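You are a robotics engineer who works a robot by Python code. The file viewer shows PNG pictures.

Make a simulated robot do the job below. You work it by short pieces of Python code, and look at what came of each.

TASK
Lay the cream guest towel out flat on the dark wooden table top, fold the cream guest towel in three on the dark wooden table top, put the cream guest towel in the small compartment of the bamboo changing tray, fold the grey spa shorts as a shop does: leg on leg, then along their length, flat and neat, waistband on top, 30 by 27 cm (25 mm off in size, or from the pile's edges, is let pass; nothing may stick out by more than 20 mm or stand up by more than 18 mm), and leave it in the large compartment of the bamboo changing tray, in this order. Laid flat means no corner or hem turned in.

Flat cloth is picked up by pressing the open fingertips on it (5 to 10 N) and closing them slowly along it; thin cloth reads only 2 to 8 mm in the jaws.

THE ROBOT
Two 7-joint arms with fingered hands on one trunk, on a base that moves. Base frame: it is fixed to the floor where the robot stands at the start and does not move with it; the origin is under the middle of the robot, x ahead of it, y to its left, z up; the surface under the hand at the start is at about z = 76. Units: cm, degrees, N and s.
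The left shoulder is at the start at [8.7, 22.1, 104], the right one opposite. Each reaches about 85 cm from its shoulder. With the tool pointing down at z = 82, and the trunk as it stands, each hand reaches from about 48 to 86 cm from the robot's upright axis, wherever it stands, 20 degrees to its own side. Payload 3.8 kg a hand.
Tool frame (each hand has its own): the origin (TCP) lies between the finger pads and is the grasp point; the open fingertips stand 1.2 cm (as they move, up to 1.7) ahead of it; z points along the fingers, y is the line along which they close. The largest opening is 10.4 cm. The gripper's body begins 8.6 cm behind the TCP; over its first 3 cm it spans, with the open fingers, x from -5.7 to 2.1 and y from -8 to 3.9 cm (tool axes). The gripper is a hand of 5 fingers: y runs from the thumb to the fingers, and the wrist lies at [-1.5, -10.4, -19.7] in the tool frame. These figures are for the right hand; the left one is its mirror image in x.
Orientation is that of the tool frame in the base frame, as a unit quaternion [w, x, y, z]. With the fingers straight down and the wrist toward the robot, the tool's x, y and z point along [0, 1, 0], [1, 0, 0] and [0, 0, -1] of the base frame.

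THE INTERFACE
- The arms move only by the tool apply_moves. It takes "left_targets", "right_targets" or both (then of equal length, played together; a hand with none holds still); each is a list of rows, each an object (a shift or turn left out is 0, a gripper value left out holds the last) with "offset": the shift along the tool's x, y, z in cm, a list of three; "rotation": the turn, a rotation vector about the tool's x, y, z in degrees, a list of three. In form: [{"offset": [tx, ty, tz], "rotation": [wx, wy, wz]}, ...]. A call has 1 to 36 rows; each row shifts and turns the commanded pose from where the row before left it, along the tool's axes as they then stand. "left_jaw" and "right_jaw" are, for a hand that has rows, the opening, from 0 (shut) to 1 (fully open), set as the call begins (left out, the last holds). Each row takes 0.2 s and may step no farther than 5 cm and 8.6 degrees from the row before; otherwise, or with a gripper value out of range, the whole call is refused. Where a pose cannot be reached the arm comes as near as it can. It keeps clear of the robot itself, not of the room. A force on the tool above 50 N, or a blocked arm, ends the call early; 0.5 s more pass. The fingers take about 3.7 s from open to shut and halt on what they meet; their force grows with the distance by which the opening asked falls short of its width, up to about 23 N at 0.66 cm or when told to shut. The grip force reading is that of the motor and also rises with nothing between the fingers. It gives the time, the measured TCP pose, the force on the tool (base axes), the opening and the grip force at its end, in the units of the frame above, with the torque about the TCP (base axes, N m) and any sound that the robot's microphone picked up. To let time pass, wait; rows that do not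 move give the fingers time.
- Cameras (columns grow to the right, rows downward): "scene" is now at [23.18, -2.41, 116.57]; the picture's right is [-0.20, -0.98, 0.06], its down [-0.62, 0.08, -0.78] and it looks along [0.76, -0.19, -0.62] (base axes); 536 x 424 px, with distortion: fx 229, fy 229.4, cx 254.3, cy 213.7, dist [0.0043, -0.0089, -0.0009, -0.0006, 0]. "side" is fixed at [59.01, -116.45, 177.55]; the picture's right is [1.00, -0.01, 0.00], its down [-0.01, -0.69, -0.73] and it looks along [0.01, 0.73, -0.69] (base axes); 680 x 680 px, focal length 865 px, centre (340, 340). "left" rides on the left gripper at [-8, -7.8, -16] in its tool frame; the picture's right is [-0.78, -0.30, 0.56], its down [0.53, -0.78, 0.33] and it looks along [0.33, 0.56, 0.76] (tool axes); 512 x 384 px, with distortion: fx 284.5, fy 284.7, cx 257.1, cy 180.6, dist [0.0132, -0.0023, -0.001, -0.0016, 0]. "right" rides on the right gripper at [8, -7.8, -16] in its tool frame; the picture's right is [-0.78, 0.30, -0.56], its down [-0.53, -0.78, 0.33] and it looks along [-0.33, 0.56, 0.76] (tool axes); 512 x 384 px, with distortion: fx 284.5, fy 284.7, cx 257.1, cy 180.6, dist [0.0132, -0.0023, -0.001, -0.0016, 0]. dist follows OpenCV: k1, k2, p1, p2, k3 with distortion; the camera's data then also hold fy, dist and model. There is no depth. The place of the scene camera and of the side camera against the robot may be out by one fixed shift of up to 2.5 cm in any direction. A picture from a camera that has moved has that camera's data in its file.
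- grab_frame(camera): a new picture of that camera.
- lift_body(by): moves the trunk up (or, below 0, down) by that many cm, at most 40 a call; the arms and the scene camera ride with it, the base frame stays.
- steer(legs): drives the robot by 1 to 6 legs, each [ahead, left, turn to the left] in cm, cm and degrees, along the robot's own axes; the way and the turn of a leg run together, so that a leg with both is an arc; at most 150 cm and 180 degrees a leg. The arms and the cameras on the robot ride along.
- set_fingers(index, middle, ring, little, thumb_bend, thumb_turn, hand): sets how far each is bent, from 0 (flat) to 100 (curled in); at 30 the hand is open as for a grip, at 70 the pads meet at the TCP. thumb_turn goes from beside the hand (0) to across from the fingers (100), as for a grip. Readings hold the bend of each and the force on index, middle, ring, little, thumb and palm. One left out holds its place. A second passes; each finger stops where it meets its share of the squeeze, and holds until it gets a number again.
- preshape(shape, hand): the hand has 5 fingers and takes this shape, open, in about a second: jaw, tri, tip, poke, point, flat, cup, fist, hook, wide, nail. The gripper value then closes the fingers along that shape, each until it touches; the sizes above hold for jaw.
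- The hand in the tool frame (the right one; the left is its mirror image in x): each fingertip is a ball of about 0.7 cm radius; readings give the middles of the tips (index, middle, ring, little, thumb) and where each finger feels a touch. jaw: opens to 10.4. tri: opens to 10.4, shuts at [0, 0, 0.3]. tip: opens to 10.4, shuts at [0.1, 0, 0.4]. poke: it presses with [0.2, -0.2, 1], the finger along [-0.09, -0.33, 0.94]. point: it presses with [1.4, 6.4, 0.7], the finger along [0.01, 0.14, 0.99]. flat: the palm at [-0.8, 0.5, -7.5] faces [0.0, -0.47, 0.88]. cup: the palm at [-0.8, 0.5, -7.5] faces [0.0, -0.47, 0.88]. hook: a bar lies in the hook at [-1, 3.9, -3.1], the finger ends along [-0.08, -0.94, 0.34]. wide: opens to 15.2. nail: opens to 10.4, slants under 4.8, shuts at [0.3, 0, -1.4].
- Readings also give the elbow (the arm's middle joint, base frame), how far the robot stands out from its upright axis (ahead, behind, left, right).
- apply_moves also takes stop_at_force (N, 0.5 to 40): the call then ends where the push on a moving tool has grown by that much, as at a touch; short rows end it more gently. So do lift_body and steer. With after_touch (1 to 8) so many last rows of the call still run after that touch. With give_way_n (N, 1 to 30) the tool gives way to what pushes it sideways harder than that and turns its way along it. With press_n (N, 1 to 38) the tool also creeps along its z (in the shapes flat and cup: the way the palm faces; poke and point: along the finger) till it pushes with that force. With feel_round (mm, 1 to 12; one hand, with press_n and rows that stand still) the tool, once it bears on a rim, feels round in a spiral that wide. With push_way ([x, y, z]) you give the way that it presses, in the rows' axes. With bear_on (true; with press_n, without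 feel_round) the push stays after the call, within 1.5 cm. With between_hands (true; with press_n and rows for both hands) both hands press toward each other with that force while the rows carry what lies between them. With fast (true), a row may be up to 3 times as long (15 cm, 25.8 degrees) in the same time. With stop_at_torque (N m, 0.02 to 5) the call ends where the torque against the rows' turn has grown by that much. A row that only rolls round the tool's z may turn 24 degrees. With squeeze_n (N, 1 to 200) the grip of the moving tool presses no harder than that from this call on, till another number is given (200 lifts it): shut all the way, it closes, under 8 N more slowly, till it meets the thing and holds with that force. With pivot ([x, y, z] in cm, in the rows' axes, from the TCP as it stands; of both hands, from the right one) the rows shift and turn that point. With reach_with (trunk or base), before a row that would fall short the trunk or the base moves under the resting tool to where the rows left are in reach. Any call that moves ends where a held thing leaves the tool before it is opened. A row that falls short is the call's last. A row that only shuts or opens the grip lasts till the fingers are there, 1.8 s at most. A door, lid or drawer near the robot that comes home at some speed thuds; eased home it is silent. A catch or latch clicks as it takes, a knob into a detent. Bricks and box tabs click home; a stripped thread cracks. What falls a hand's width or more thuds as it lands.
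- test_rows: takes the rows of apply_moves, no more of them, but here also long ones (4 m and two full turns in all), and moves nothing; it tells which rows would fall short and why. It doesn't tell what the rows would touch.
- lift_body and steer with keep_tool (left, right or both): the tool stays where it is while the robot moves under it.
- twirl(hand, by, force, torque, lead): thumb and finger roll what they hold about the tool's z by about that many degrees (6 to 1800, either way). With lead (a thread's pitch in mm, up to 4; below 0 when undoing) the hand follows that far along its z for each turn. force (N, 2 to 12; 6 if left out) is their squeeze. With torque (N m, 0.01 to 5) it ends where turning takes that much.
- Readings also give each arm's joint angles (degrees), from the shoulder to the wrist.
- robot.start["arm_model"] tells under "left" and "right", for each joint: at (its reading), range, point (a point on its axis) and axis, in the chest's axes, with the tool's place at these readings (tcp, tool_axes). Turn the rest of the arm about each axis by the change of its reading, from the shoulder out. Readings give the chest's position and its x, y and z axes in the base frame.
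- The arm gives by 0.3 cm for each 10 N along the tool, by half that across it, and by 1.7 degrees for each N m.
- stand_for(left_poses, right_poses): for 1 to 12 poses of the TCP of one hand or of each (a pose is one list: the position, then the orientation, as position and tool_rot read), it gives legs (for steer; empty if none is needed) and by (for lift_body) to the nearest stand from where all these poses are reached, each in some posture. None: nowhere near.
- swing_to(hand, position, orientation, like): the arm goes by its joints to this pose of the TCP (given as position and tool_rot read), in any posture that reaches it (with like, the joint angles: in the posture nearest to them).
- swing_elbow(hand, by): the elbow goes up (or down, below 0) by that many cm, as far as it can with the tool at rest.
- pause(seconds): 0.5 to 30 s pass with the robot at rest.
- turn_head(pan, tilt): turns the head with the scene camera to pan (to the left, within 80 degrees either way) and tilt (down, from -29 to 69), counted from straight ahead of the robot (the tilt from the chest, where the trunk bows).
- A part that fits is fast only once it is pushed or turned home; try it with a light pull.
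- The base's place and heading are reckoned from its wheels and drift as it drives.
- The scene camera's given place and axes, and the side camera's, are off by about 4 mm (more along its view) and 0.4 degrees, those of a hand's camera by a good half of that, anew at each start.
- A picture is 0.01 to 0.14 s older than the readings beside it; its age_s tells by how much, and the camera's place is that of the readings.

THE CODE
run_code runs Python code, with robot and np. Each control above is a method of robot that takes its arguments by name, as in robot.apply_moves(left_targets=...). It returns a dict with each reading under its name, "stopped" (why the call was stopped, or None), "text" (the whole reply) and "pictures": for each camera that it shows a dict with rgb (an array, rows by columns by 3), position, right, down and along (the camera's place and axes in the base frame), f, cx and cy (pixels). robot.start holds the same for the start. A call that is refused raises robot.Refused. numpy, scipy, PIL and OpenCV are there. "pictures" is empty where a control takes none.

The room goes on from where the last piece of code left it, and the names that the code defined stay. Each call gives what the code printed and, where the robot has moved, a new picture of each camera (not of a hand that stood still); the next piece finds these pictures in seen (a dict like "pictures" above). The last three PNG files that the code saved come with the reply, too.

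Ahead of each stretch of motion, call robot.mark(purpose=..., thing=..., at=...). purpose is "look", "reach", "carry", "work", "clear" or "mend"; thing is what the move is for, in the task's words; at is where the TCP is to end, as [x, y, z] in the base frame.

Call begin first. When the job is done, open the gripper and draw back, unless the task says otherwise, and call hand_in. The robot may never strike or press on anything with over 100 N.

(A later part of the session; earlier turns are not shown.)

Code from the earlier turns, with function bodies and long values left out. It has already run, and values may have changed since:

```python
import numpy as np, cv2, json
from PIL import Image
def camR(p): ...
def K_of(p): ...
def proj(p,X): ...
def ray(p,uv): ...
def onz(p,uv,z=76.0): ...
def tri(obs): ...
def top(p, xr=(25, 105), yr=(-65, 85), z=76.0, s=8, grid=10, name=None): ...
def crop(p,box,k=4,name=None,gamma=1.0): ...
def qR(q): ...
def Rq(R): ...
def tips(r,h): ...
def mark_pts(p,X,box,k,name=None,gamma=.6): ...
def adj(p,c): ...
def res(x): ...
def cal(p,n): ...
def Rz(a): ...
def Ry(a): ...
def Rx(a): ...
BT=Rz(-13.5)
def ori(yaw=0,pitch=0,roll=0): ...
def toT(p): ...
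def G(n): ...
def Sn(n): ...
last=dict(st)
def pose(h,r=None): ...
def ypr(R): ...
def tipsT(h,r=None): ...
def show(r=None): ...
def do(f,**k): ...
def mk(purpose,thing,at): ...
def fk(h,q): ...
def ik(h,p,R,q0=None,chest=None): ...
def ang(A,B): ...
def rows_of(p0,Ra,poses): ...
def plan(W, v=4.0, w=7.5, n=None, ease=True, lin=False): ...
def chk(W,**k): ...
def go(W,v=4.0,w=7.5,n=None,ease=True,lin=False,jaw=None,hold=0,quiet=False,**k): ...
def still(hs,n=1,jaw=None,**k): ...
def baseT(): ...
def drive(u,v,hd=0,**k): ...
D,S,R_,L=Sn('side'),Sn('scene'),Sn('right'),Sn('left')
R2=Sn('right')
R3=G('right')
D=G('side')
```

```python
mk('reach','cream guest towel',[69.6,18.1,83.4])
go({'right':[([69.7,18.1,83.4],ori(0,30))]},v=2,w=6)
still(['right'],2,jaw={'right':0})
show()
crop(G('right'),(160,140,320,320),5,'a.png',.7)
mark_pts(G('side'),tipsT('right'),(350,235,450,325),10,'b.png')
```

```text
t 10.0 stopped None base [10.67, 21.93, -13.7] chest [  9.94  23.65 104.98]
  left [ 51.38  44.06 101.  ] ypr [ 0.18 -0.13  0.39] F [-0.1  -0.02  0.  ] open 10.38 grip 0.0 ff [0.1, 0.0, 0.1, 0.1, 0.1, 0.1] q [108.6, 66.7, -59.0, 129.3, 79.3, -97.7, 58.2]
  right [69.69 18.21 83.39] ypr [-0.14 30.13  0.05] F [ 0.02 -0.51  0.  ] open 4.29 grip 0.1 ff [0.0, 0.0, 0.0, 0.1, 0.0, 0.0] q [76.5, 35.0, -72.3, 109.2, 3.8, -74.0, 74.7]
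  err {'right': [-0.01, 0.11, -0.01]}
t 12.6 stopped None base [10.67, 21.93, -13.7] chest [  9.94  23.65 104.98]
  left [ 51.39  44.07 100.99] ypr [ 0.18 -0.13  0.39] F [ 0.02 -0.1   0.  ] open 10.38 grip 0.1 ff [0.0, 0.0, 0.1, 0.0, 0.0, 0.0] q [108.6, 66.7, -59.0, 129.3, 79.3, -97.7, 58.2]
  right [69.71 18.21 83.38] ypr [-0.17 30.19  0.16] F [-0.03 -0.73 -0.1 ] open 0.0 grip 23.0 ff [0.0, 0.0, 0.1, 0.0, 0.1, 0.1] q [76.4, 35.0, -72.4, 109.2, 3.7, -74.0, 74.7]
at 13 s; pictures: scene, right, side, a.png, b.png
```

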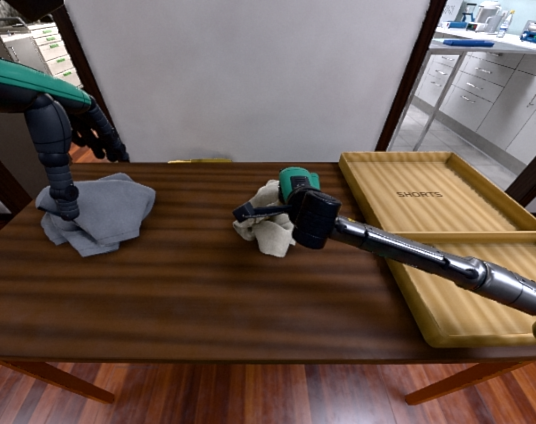

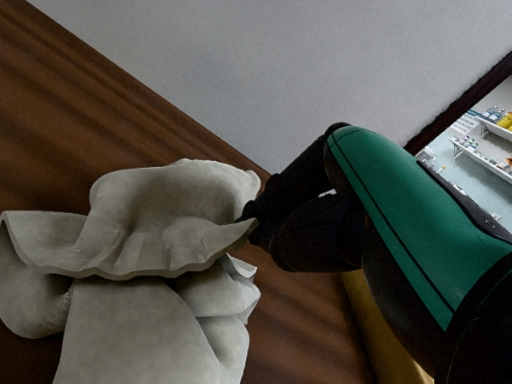

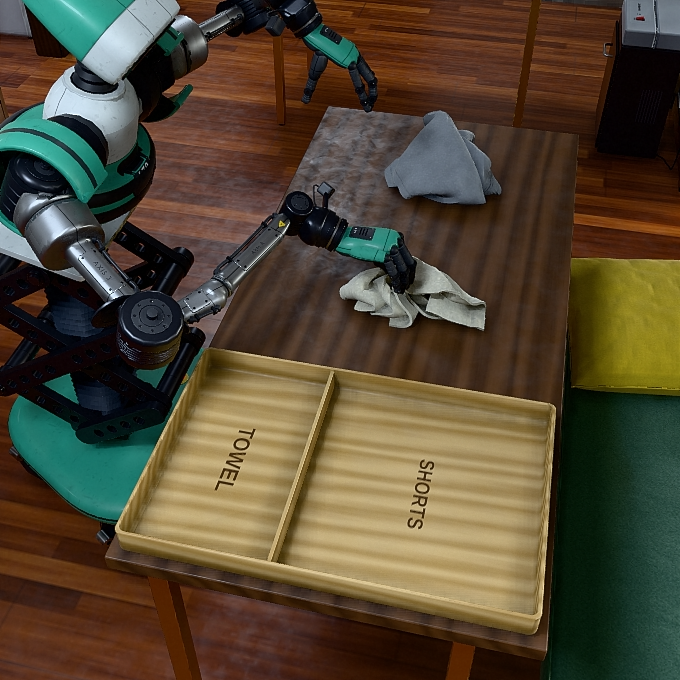

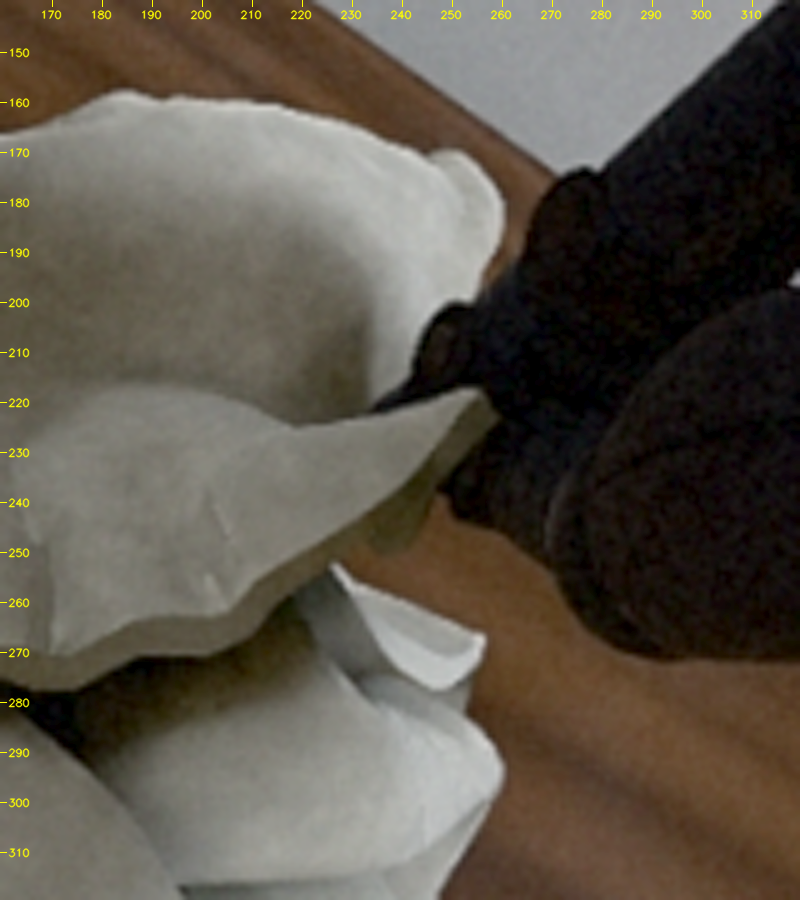

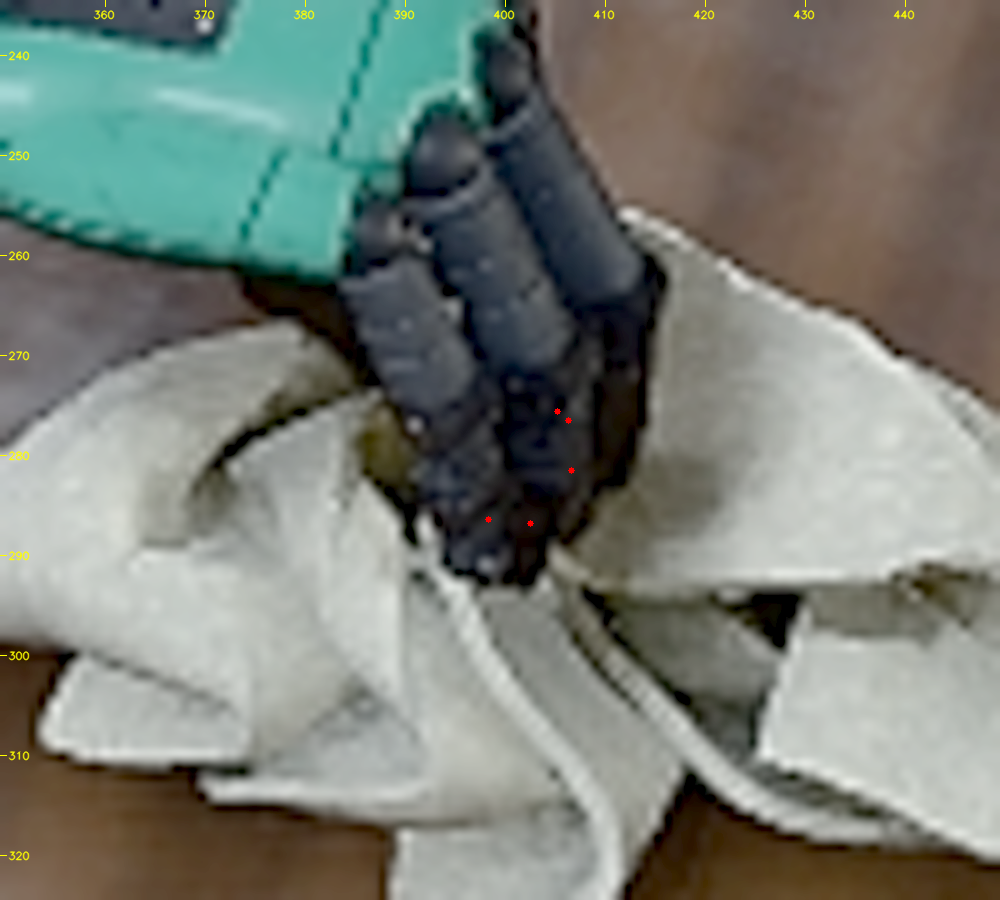

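```python
print(last['text'][-1500:])
mk('work','cream guest towel',[68,16,96])
go({'right':[([68,16,96],ori(0,30))]},v=3)
```

```text
t: 12.6
left_position: [60.26, 30.85, 100.99]
left_tool_rot: [-0.003, 0.784, 0.62, 0.002]
left_ft_force: [0.0, -0.1, 0.0]
left_mean force: [-0.01, 0.0, 0.0]
left_wrist_torque: [0.01, 0.01, 0.0]
left_opening: 10.38
left_grip_force: 0.1
left_shape: jaw
left_bend: [30.0, 30.0, 30.0, 30.0, 30.0, 97.0]
left_finger forces: [0.0, 0.0, 0.1, 0.0, 0.0, 0.0]
left_fingertips: [[-0.61, 5.8, 0.3], [1.15, 5.95, 0.41], [2.69, 6.05, 0.0], [4.22, 5.71, -1.83], [0.02, -5.91, 0.17]]
left_joint angles: [108.6, 66.7, -59.0, 129.3, 79.3, -97.7, 58.2]
left_elbow: [43.39, 63.18, 106.11]
right_position: [72.03, 1.43, 83.38]
right_tool_rot: [0.204, 0.759, 0.597, 0.162]
right_ft_force: [-0.2, -0.7, -0.1]
right_mean force: [-0.04, -0.57, -0.07]
right_wrist_torque: [0.06, -0.02, 0.09]
right_opening: 0.0
right_grip_force: 23.0
right_shape: jaw
right_bend: [72.0, 71.0, 72.0, 72.0, 70.0, 100.0]
right_finger forces: [0.0, 0.0, 0.1, 0.0, 0.1, 0.1]
right_fingertips: [[0.73, -0.22, 0.3], [-0.99, 0.32, 0.44], [-2.67, -0.01, 0.15], [-4.22, 0.2, -1.2], [-0.18, 0.34, -0.03]]
right_joint angles: [76.4, 35.0, -72.4, 109.2, 3.7, -74.0, 74.7]
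right_elbow: [32.49, -20.98, 92.2]
right joints allow a turn about the tool's z of: [70.0, -230.0]
trunk travel left (down, up): [-13.1, 32.5]
robot x, y, heading: [10.67, 21.93, -13.7]
stands out: [67.0, 36.0, 55.0, 43.0]
chest position: [15.19, 20.68, 104.98]
chest axes: [[0.9358, -0.2227, -0.2732], [0.2315, 0.9728, 0.0], [0.2658, -0.0632, 0.962]]
head pan, tilt: [0.1, 27.1]
t 14.5 stopped None base [10.67, 21.93, -13.7] chest [  9.9   23.66 105.13]
  left [ 51.39  44.07 100.97] ypr [ 0.18 -0.13  0.39] F [-0.14  0.17 -0.2 ] open 10.38 grip 0.0 ff [0.0, 0.0, 0.0, 0.0, 0.0, 0.0] q [108.3, 66.8, -59.2, 129.4, 79.1, -97.5, 58.3]
  right [68.05 15.92 96.03] ypr [-0.17 30.19  0.16] F [ 0.58 -0.27 -0.6 ] open 0.0 grip 2.8 ff [0.1, 0.1, 0.0, 0.0, 0.1, 0.1] q [86.6, 38.4, -63.2, 116.5, 19.8, -83.3, 65.6]
  err {'right': [0.05, -0.08, 0.03]}
at 14 s; pictures: scene, right, side
```

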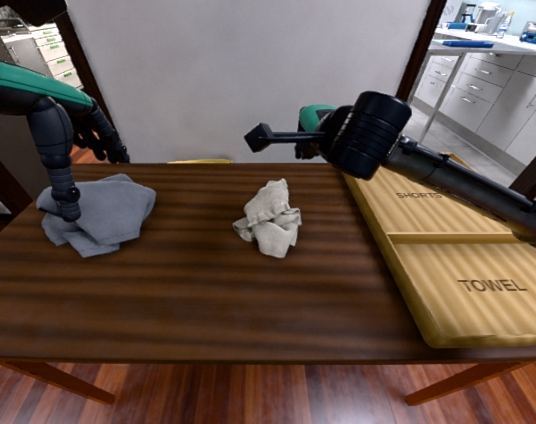

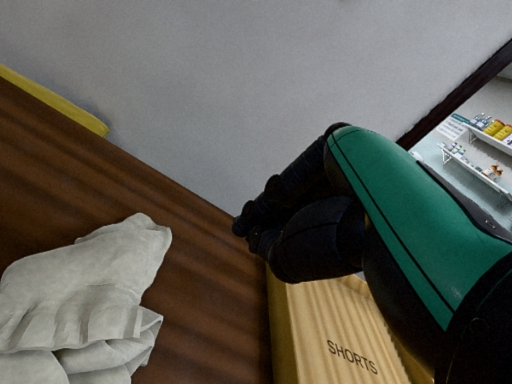

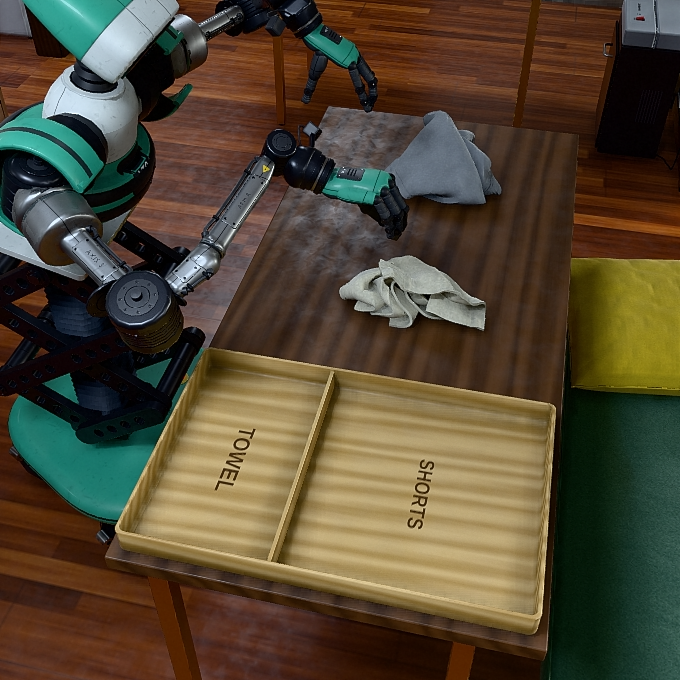

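```python
R4=Sn('right'); D=Sn('side'); S=Sn('scene'); L=G('left')
crop(R4,(0,200,190,384),5,'a.png',.9); crop(D,(330,245,495,340),7,'b.png'); crop(L,(380,0,512,145),6,'c.png')
```

```text
at 14 s; pictures: a.png, b.png, c.png
```

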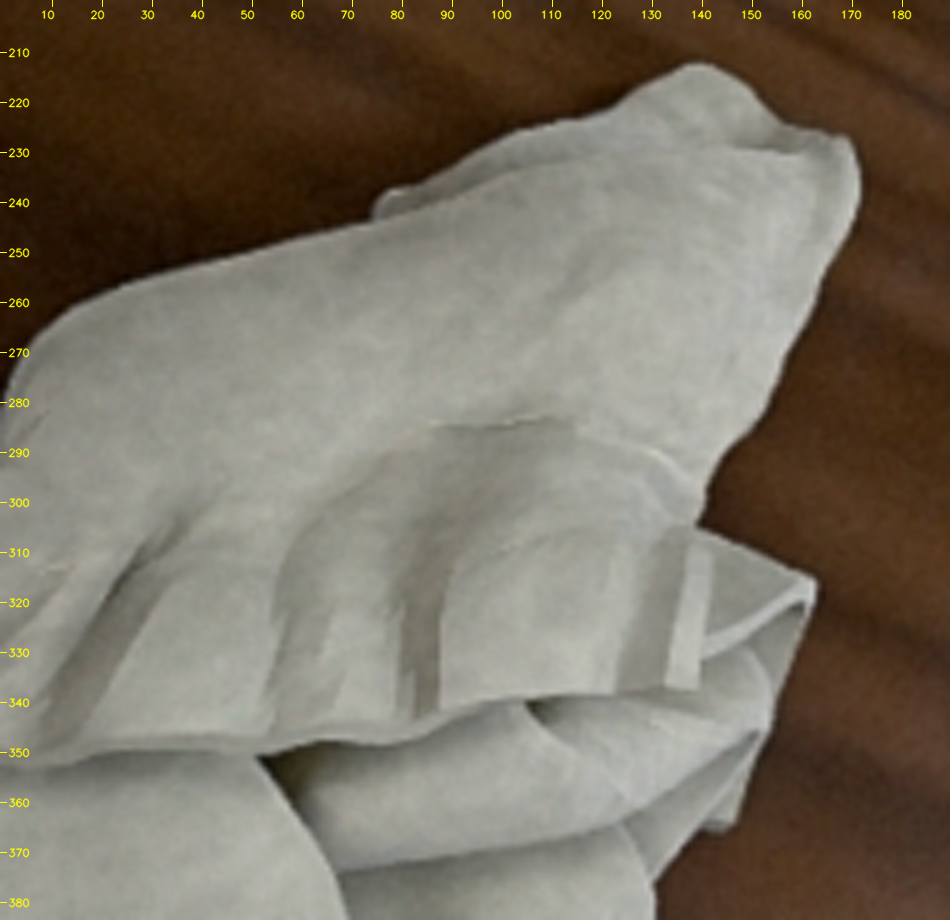

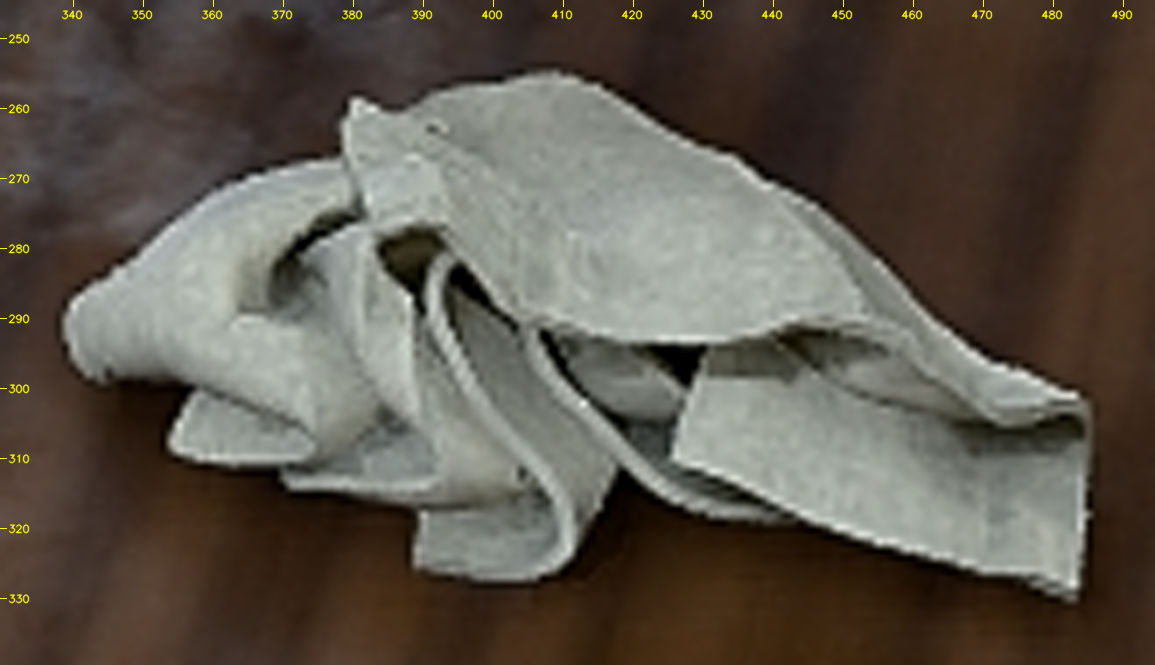

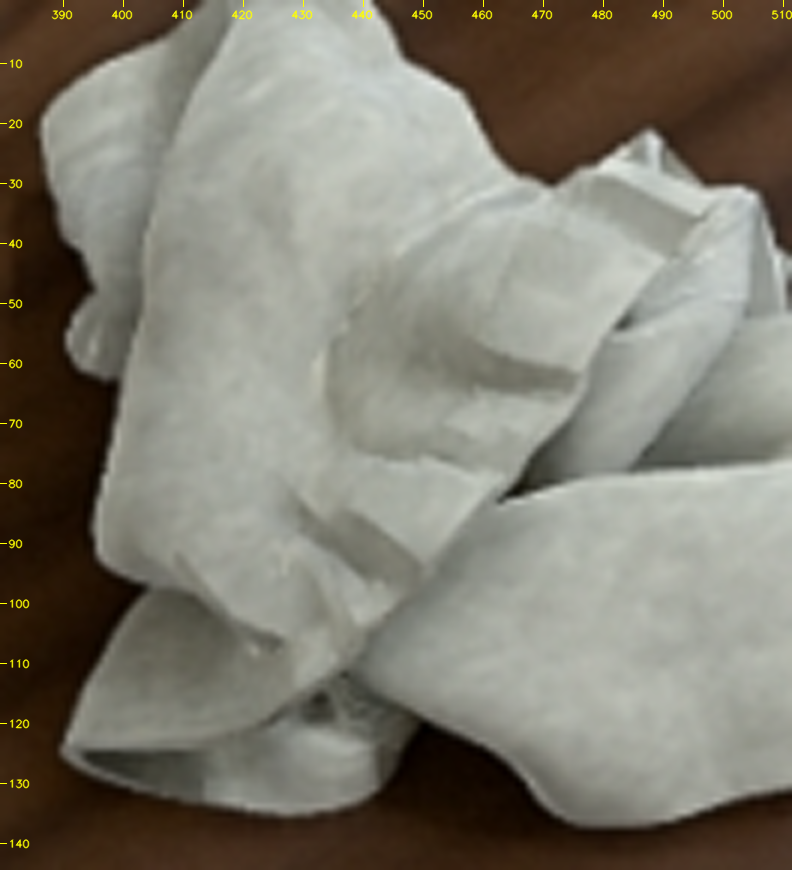

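```python
print(tri([(R4,(139,337)),(L,(498,35))]),tri([(R4,(139,337)),(D,(382,279))]))
print(tri([(R4,(138,304)),(L,(479,27.5))]),tri([(R4,(138,304)),(D,(392,277))]))
print(tri([(R4,(87,341)),(L,(476,62))]))
print(tri([(R4,(53,346)),(L,(463,79))]))
print(tri([(R4,(110,283)),(L,(452,36))]))
print(tri([(R4,(147,287)),(D,(406,290))]))
print(tri([(R4,(146,364)),(D,(389,325))]))
```

```text
(array([67.39, 16.43, 81.39]), [array([-0.8,  3.5]), array([-1.9, -1.2])]) (array([66.2 , 16.96, 83.34]), [array([-0.2,  4.6]), array([ 1.7, -0.8])])
(array([67.87, 18.34, 84.33]), [array([-2.1,  5. ]), array([-2.3, -2.4])]) (array([68.08, 17.91, 83.65]), [array([-0.3,  8.9]), array([ 3.4, -2. ])])
(array([65.46, 20.22, 82.12]), [array([-1. ,  3.5]), array([-1.7, -1. ])])
(array([64.93, 22.01, 81.28]), [array([-0.9,  3. ]), array([-1.4, -0.8])])
(array([67.78, 21.21, 85.74]), [array([-1.3,  2.6]), array([-1.1, -1.3])])
(array([70.91, 17.19, 82.02]), [array([-0.2,  9.8]), array([ 4.3, -2.7])])
(array([68.36, 13.26, 76.19]), [array([-0.1,  2.5]), array([ 1.1, -0.4])])
at 14 s; pictures: none, as the robot has not moved
```

```python
mk('mend','cream guest towel',[68,20.7,83.2])
go({'right':[([68,20,91],ori(0,10)),([68,20.7,88],ori(0,2))]},v=2,w=4,jaw={'right':0.6},quiet=True)
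go({'right':[([68,20.7,83.2],ori(0,0))]},v=2)
print(tipsT('right'))
crop(G('right'),(140,140,320,340),5,'a.png',.7)
mark_pts(G('side'),tipsT('right'),(350,235,450,325),10,'b.png')
```

```text
t 18.4 stopped None base [10.67, 21.93, -13.7] chest [  9.92  23.67 105.1 ]
  left [ 51.39  44.07 100.99] ypr [ 0.18 -0.13  0.39] F [-0.02  0.1  -0.3 ] open 10.38 grip 0.1 ff [0.0, 0.1, 0.0, 0.0, 0.1, 0.0] q [108.4, 66.7, -59.1, 129.4, 79.1, -97.5, 58.3]
  right [67.97 20.7  83.12] ypr [ 0.18 -0.41  0.03] F [-0.2  -0.46  0.8 ] open 6.21 grip 0.0 ff [0.0, 0.1, 0.0, 0.1, 0.0, 0.0] q [83.8, 23.3, -64.5, 92.4, 38.1, -87.1, 57.6]
  err {'right': [-0.03, -0.0, -0.08]}
[[71.78 21.38 82.58]
 [71.82 19.6  82.72]
 [71.8  17.87 83.14]
 [72.13 16.46 84.22]
 [64.1  20.69 82.84]]
at 18 s; pictures: scene, right, side, a.png, b.png
```

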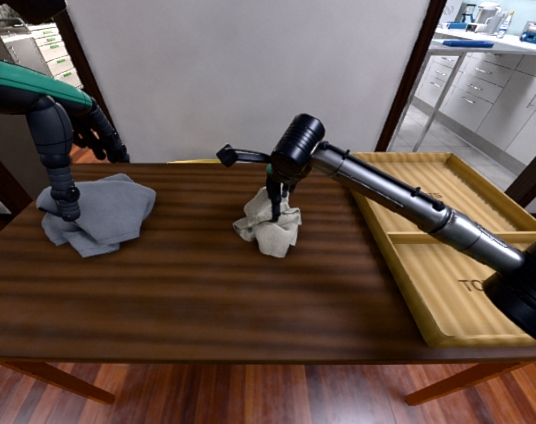

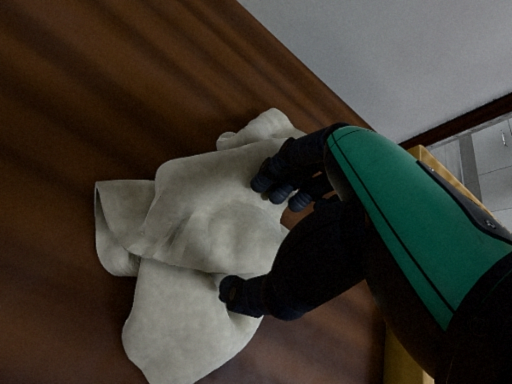

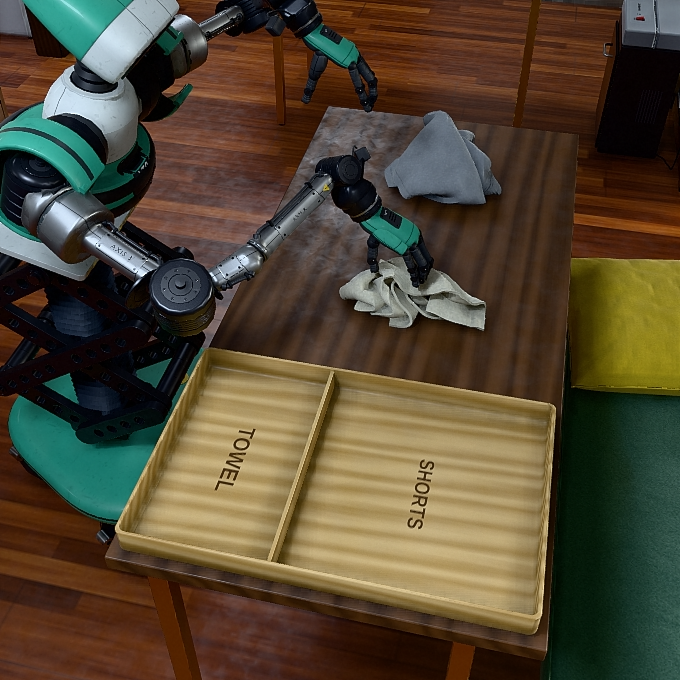

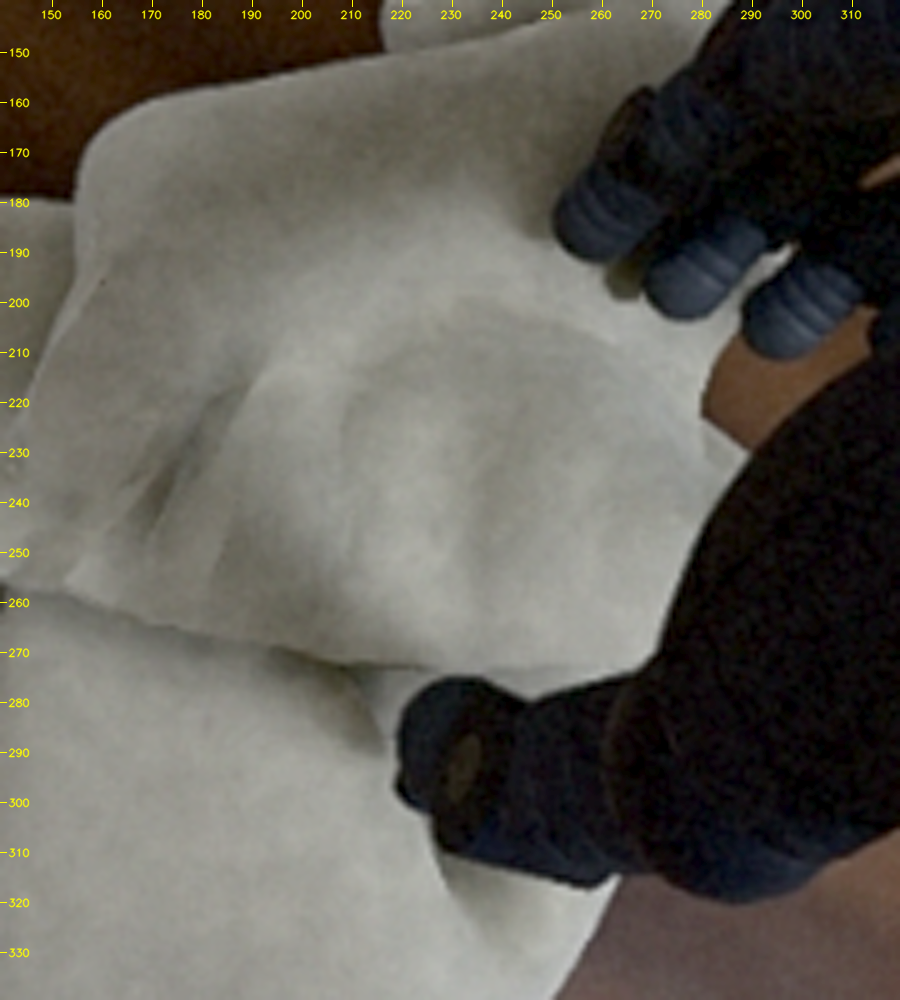

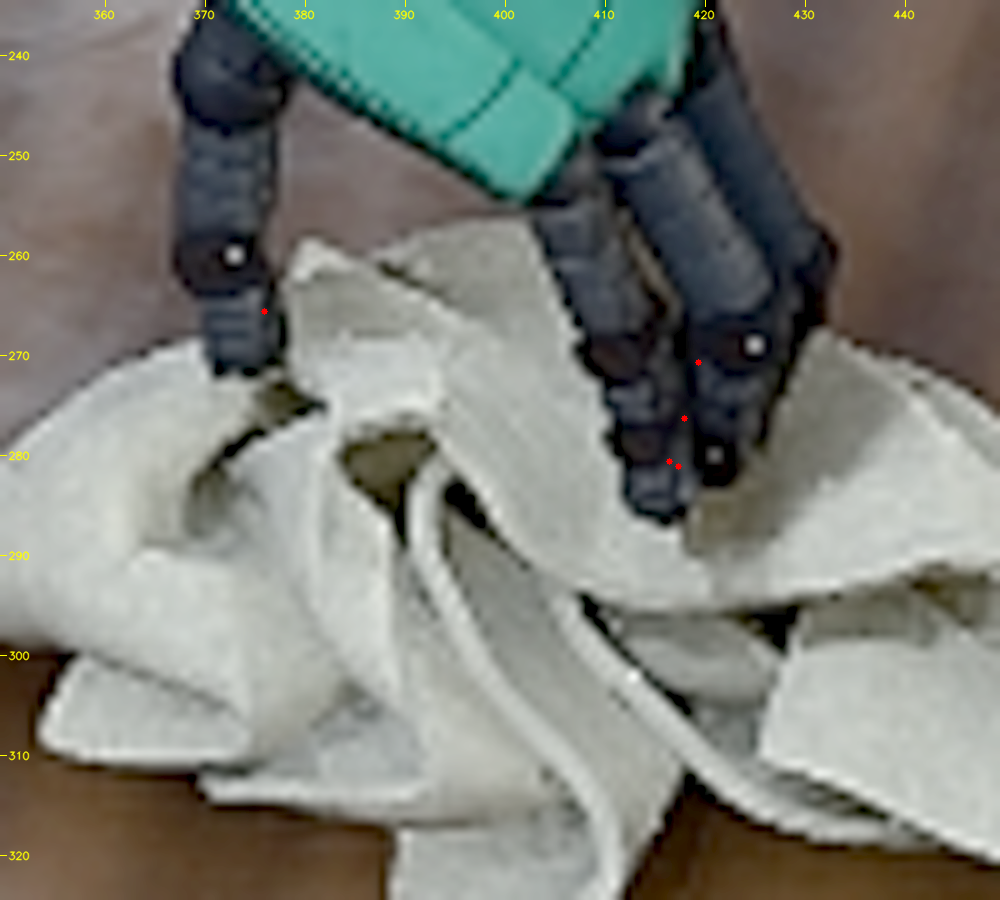

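```python
mk('mend','cream guest towel',[68,20.7,82.1])
go({'right':[([68,20.7,82.1],ori(0,0))]},v=2,quiet=True)
still(['right'],2,jaw={'right':0})
if last['right_grip_force']<5: still(['right'],4)
show(); print(last['right_fingertips'],last['right_bend'])
crop(G('right'),(140,140,320,340),5,'a.png',.7)
mark_pts(G('side'),tipsT('right'),(350,235,450,325),10,'b.png')
```

```text
t 23.0 stopped None base [10.67, 21.93, -13.7] chest [  9.91  23.67 105.1 ]
  left [ 51.39  44.07 100.99] ypr [ 0.18 -0.13  0.39] F [ 0.07  0.12 -0.2 ] open 10.38 grip 0.1 ff [0.1, 0.0, 0.1, 0.1, 0.0, 0.1] q [108.4, 66.7, -59.1, 129.4, 79.1, -97.5, 58.3]
  right [68.01 20.67 82.13] ypr [-0.15  0.16  0.02] F [ 0.36 -0.22  0.5 ] open 0.0 grip 22.9 ff [0.2, 0.0, 0.0, 0.0, 0.0, 0.0] q [82.7, 23.6, -65.1, 92.6, 36.6, -86.1, 58.6]
[[0.35, 0.74, 0.49], [-1.37, 0.37, 0.52], [-2.68, 0.02, 0.09], [-4.24, 0.18, -1.19], [-0.18, -1.23, 0.35]] [67.0, 70.0, 72.0, 72.0, 70.0, 100.0]
at 23 s; pictures: scene, right, side, a.png, b.png
```

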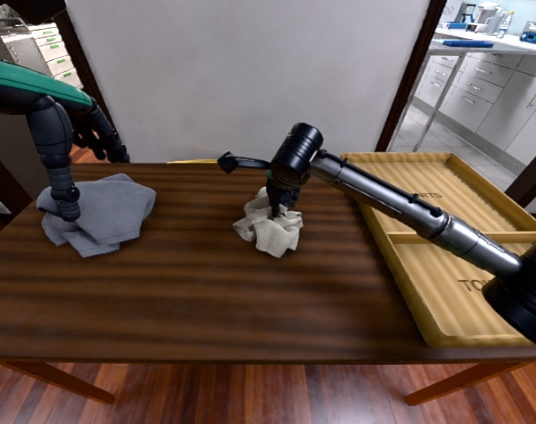

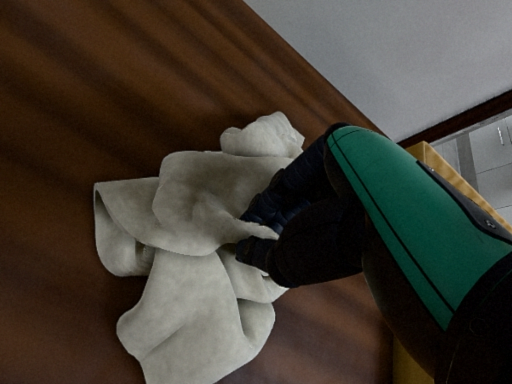

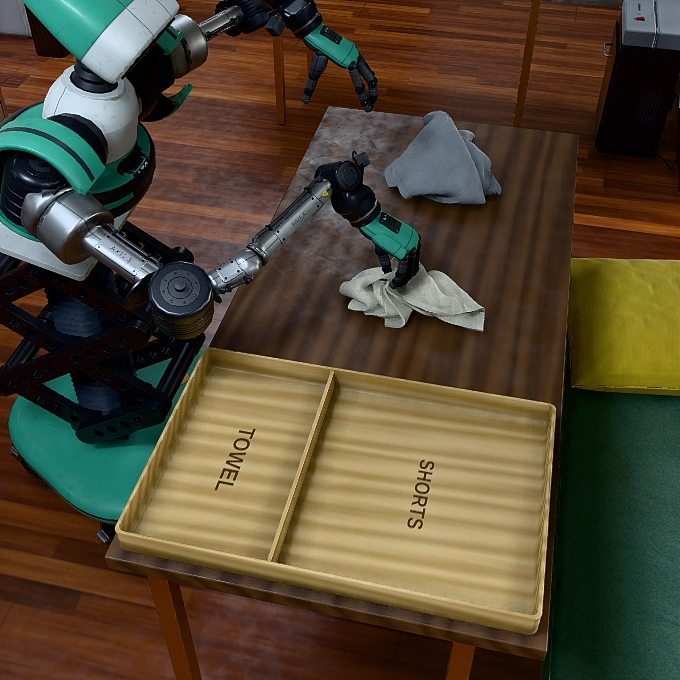

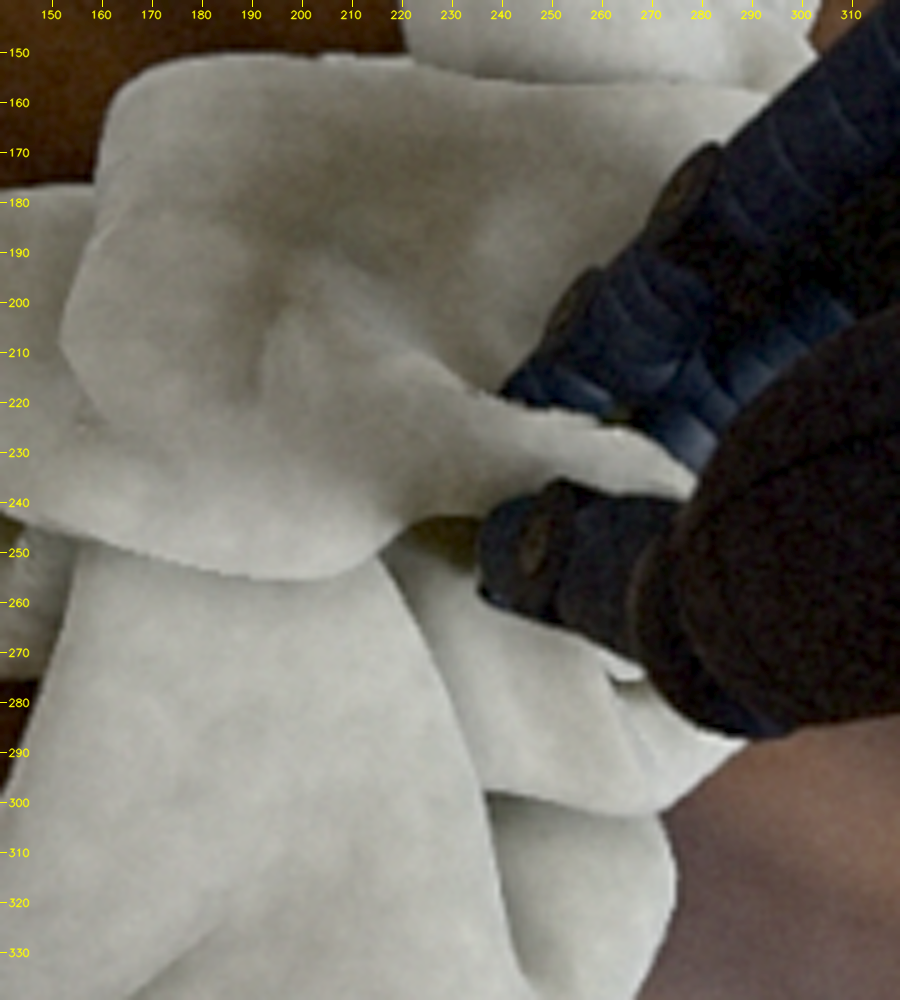

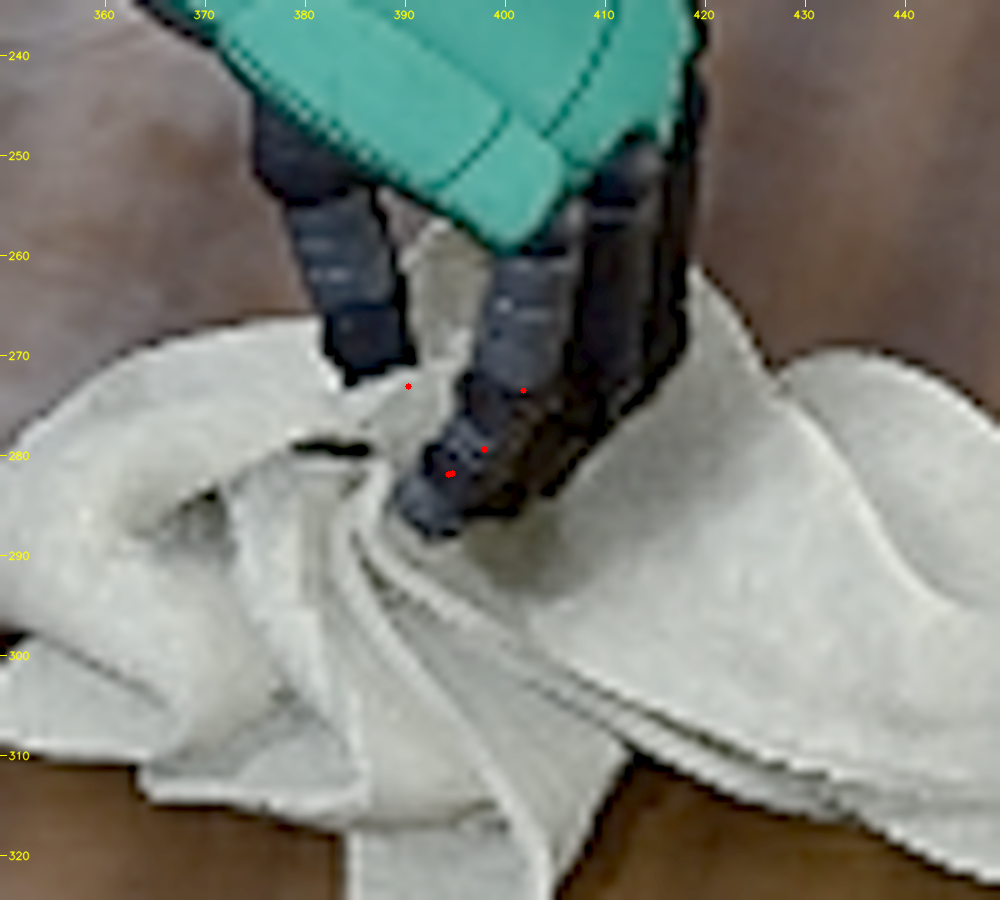

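```python
def gap(h):
    t=np.array(last[h+'_fingertips']); return np.round(t[:3,1]-t[4,1],2)
mk('work','cream guest towel',[66,17,102])
go({'right':[([67.5,20,90],ori(0,3)),([66,17,102],ori(0,12))]},v=3)
print(gap('right'))
```

```text
t 25.3 stopped None base [10.67, 21.93, -13.7] chest [  9.97  23.66 104.95]
  left [ 51.42  44.06 100.97] ypr [ 0.18 -0.13  0.39] F [ 0.02 -0.1  -0.1 ] open 10.38 grip 0.1 ff [0.0, 0.0, 0.0, 0.0, 0.0, 0.0] q [108.6, 66.7, -59.0, 129.3, 79.3, -97.7, 58.2]
  right [ 66.02  16.98 102.03] ypr [ 0.03 11.94 -0.06] F [ 0.24 -0.56 -0.7 ] open 0.0 grip 23.3 ff [0.0, 0.1, 0.1, 0.0, 0.0, 0.0] q [98.2, 28.8, -55.4, 103.5, 43.5, -98.9, 55.3]
  err {'right': [0.02, -0.02, 0.03]}
[1.81 1.49 1.14]
at 25 s; pictures: scene, right, side
```

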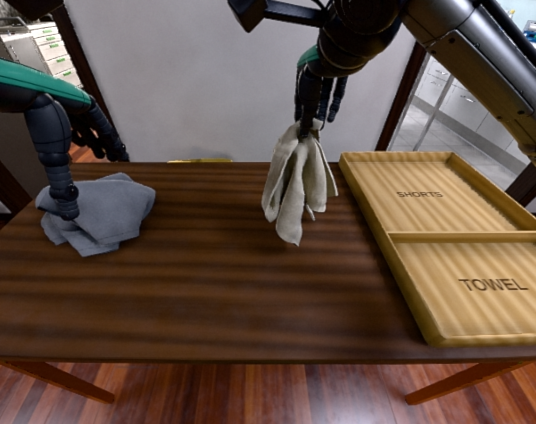

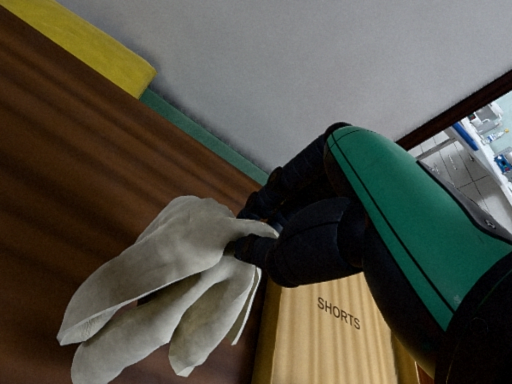

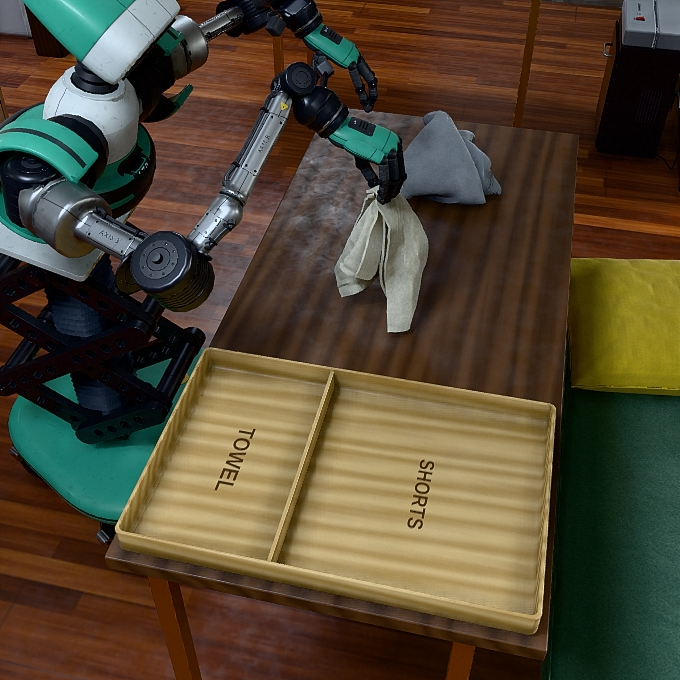

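```python
R5=Sn('right'); D=Sn('side'); S=Sn('scene'); L=G('left')
a=crop(S,(245,105,355,255),6,gamma=.9); b=crop(D,(320,185,445,335),6)
Image.fromarray(np.hstack([a,b])).save('a.png'); crop(R5,(40,180,290,384),4,'b.png',.8)
Image.fromarray(L['rgb']).resize((1024,768),Image.BICUBIC).save('c.png')
```

```text
at 29 s; pictures: a.png, b.png, c.png
```

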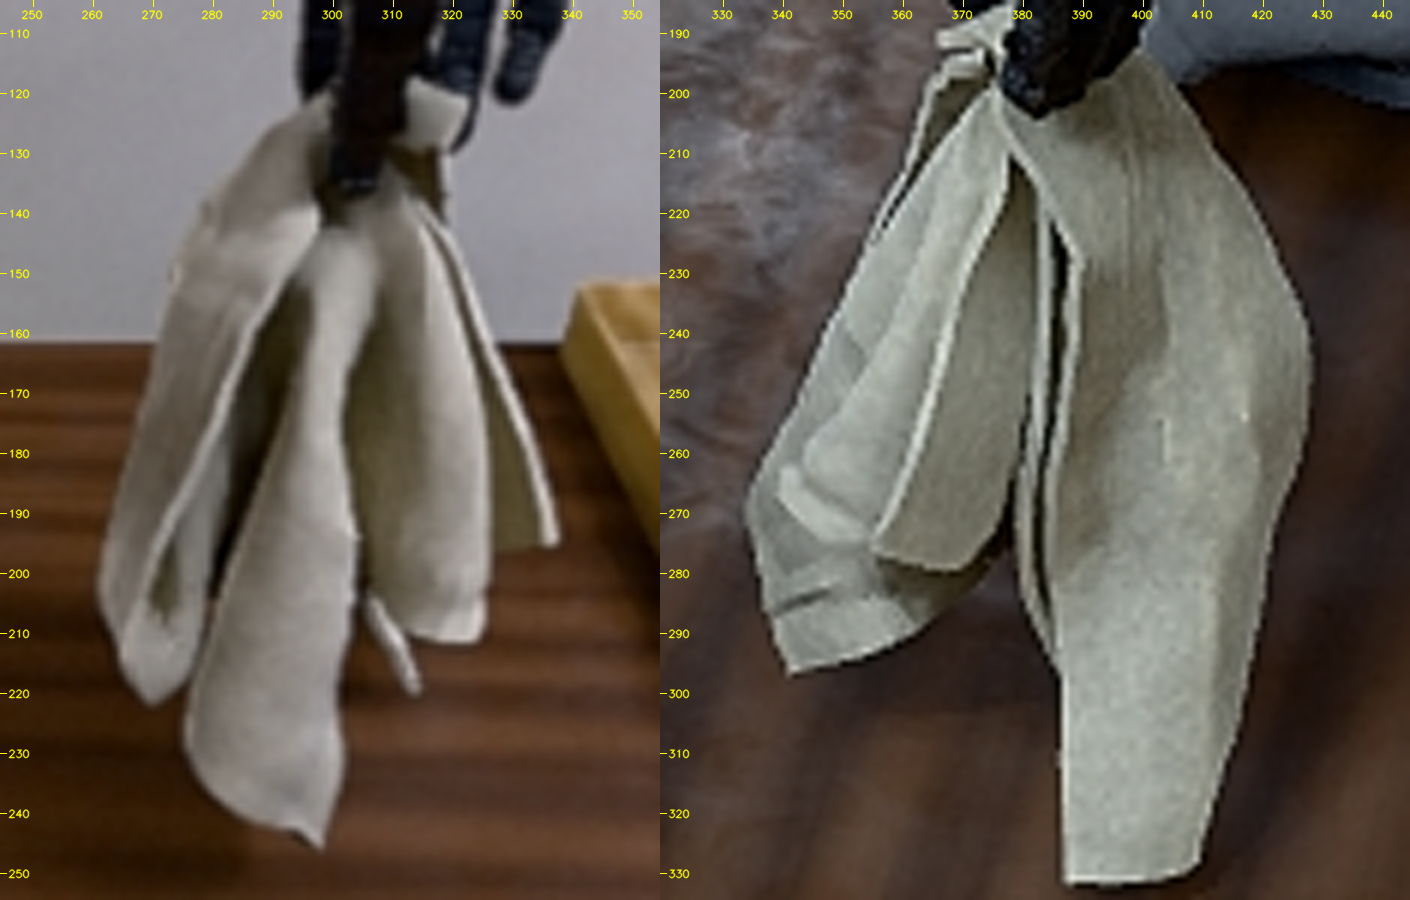

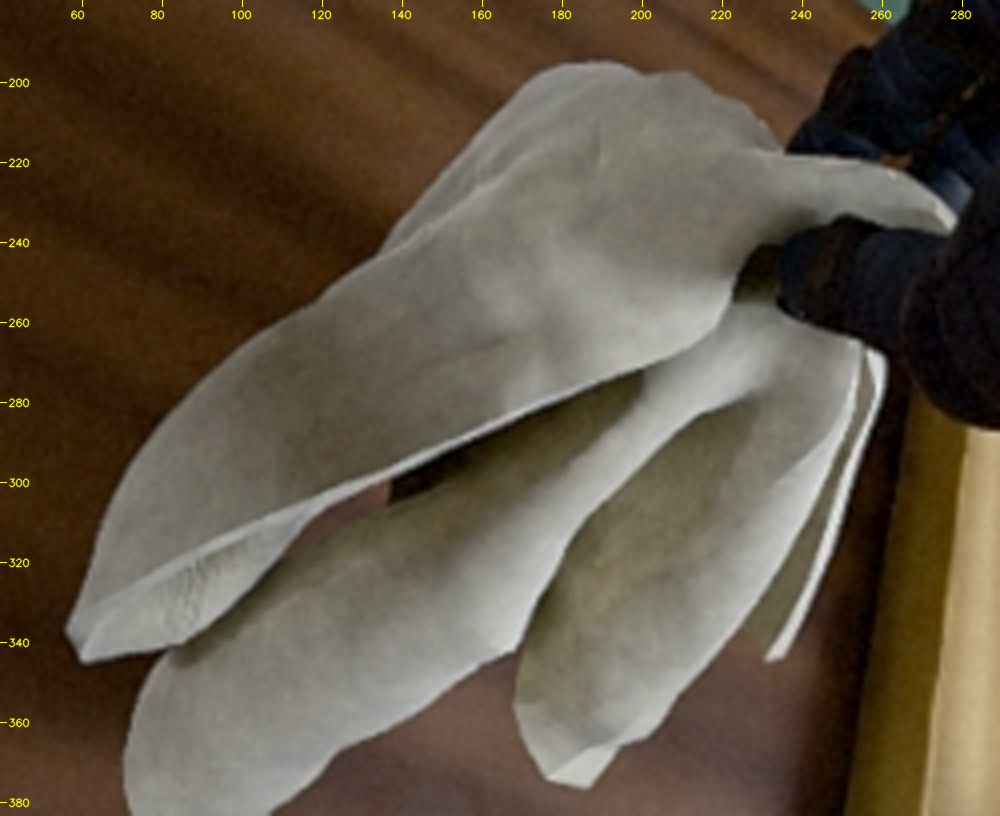

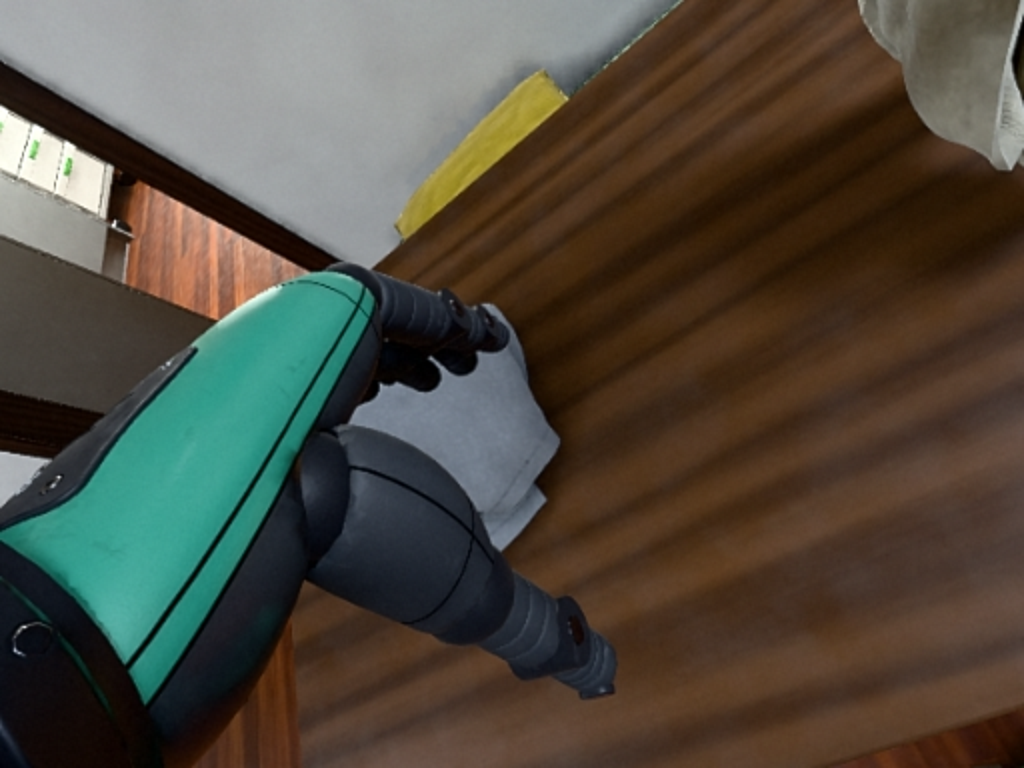

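```python
g=pose('right')[0]
for n,o in [('P1',[(S,(337,195)),(D,(356,277)),(R5,(234,344))]),('P2',[(S,(299,246)),(D,(341,296))]),('P3',[(S,(314,220)),(D,(387,331))]),('P4',[(S,(270,222)),(R5,(60,344))]),('P5',[(S,(324,211)),(R5,(184,375))])]:
    X,e=tri(o); print(n,X,e,np.linalg.norm(X-g),'side',proj(D,X),'L',proj(L,X))
L=G('left');R5=G('right');S=G('scene');D=G('side')
crop(L,(412,0,512,110),8,'c.png')
a=crop(S,(245,105,355,255),6,gamma=.9); b=crop(D,(320,185,445,335),6)
Image.fromarray(np.hstack([a,b])).save('a.png'); crop(R5,(40,180,290,384),4,'b.png',.8)
```

```text
P1 [63.01  9.01 89.43] [array([ 1.1, -0. ]), array([ 0.6, -0.4]), array([-1.8, -0. ])] 15.210165526373403 side [[356.63 276.59]] L [[647.53 -81.11]]
P2 [58.94 15.72 78.89] [array([0. , 0.1]), array([ 0.1, -0.1])] 24.231074977358684 side [[341.14 295.9 ]] L [[561.61  85.05]]
P3 [68.37 10.45 77.27] [array([0.2, 0.3]), array([ 0.4, -0.3])] 25.714206918824164 side [[387.44 330.65]] L [[539.4   19.17]]
P4 [59.22 22.32 85.77] [array([-0.7,  0. ]), array([1.6, 0.5])] 18.40909168332666 side [[351.36 243.02]] L [[498.64  86.3 ]]
P5 [59.61 12.34 88.29] [array([-0.5,  0.2]), array([1. , 0.2])] 15.853490739577044 side [[340.84 266.54]] L [[633.47 -18.31]]
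at 30 s; pictures: c.png, a.png, b.png
```

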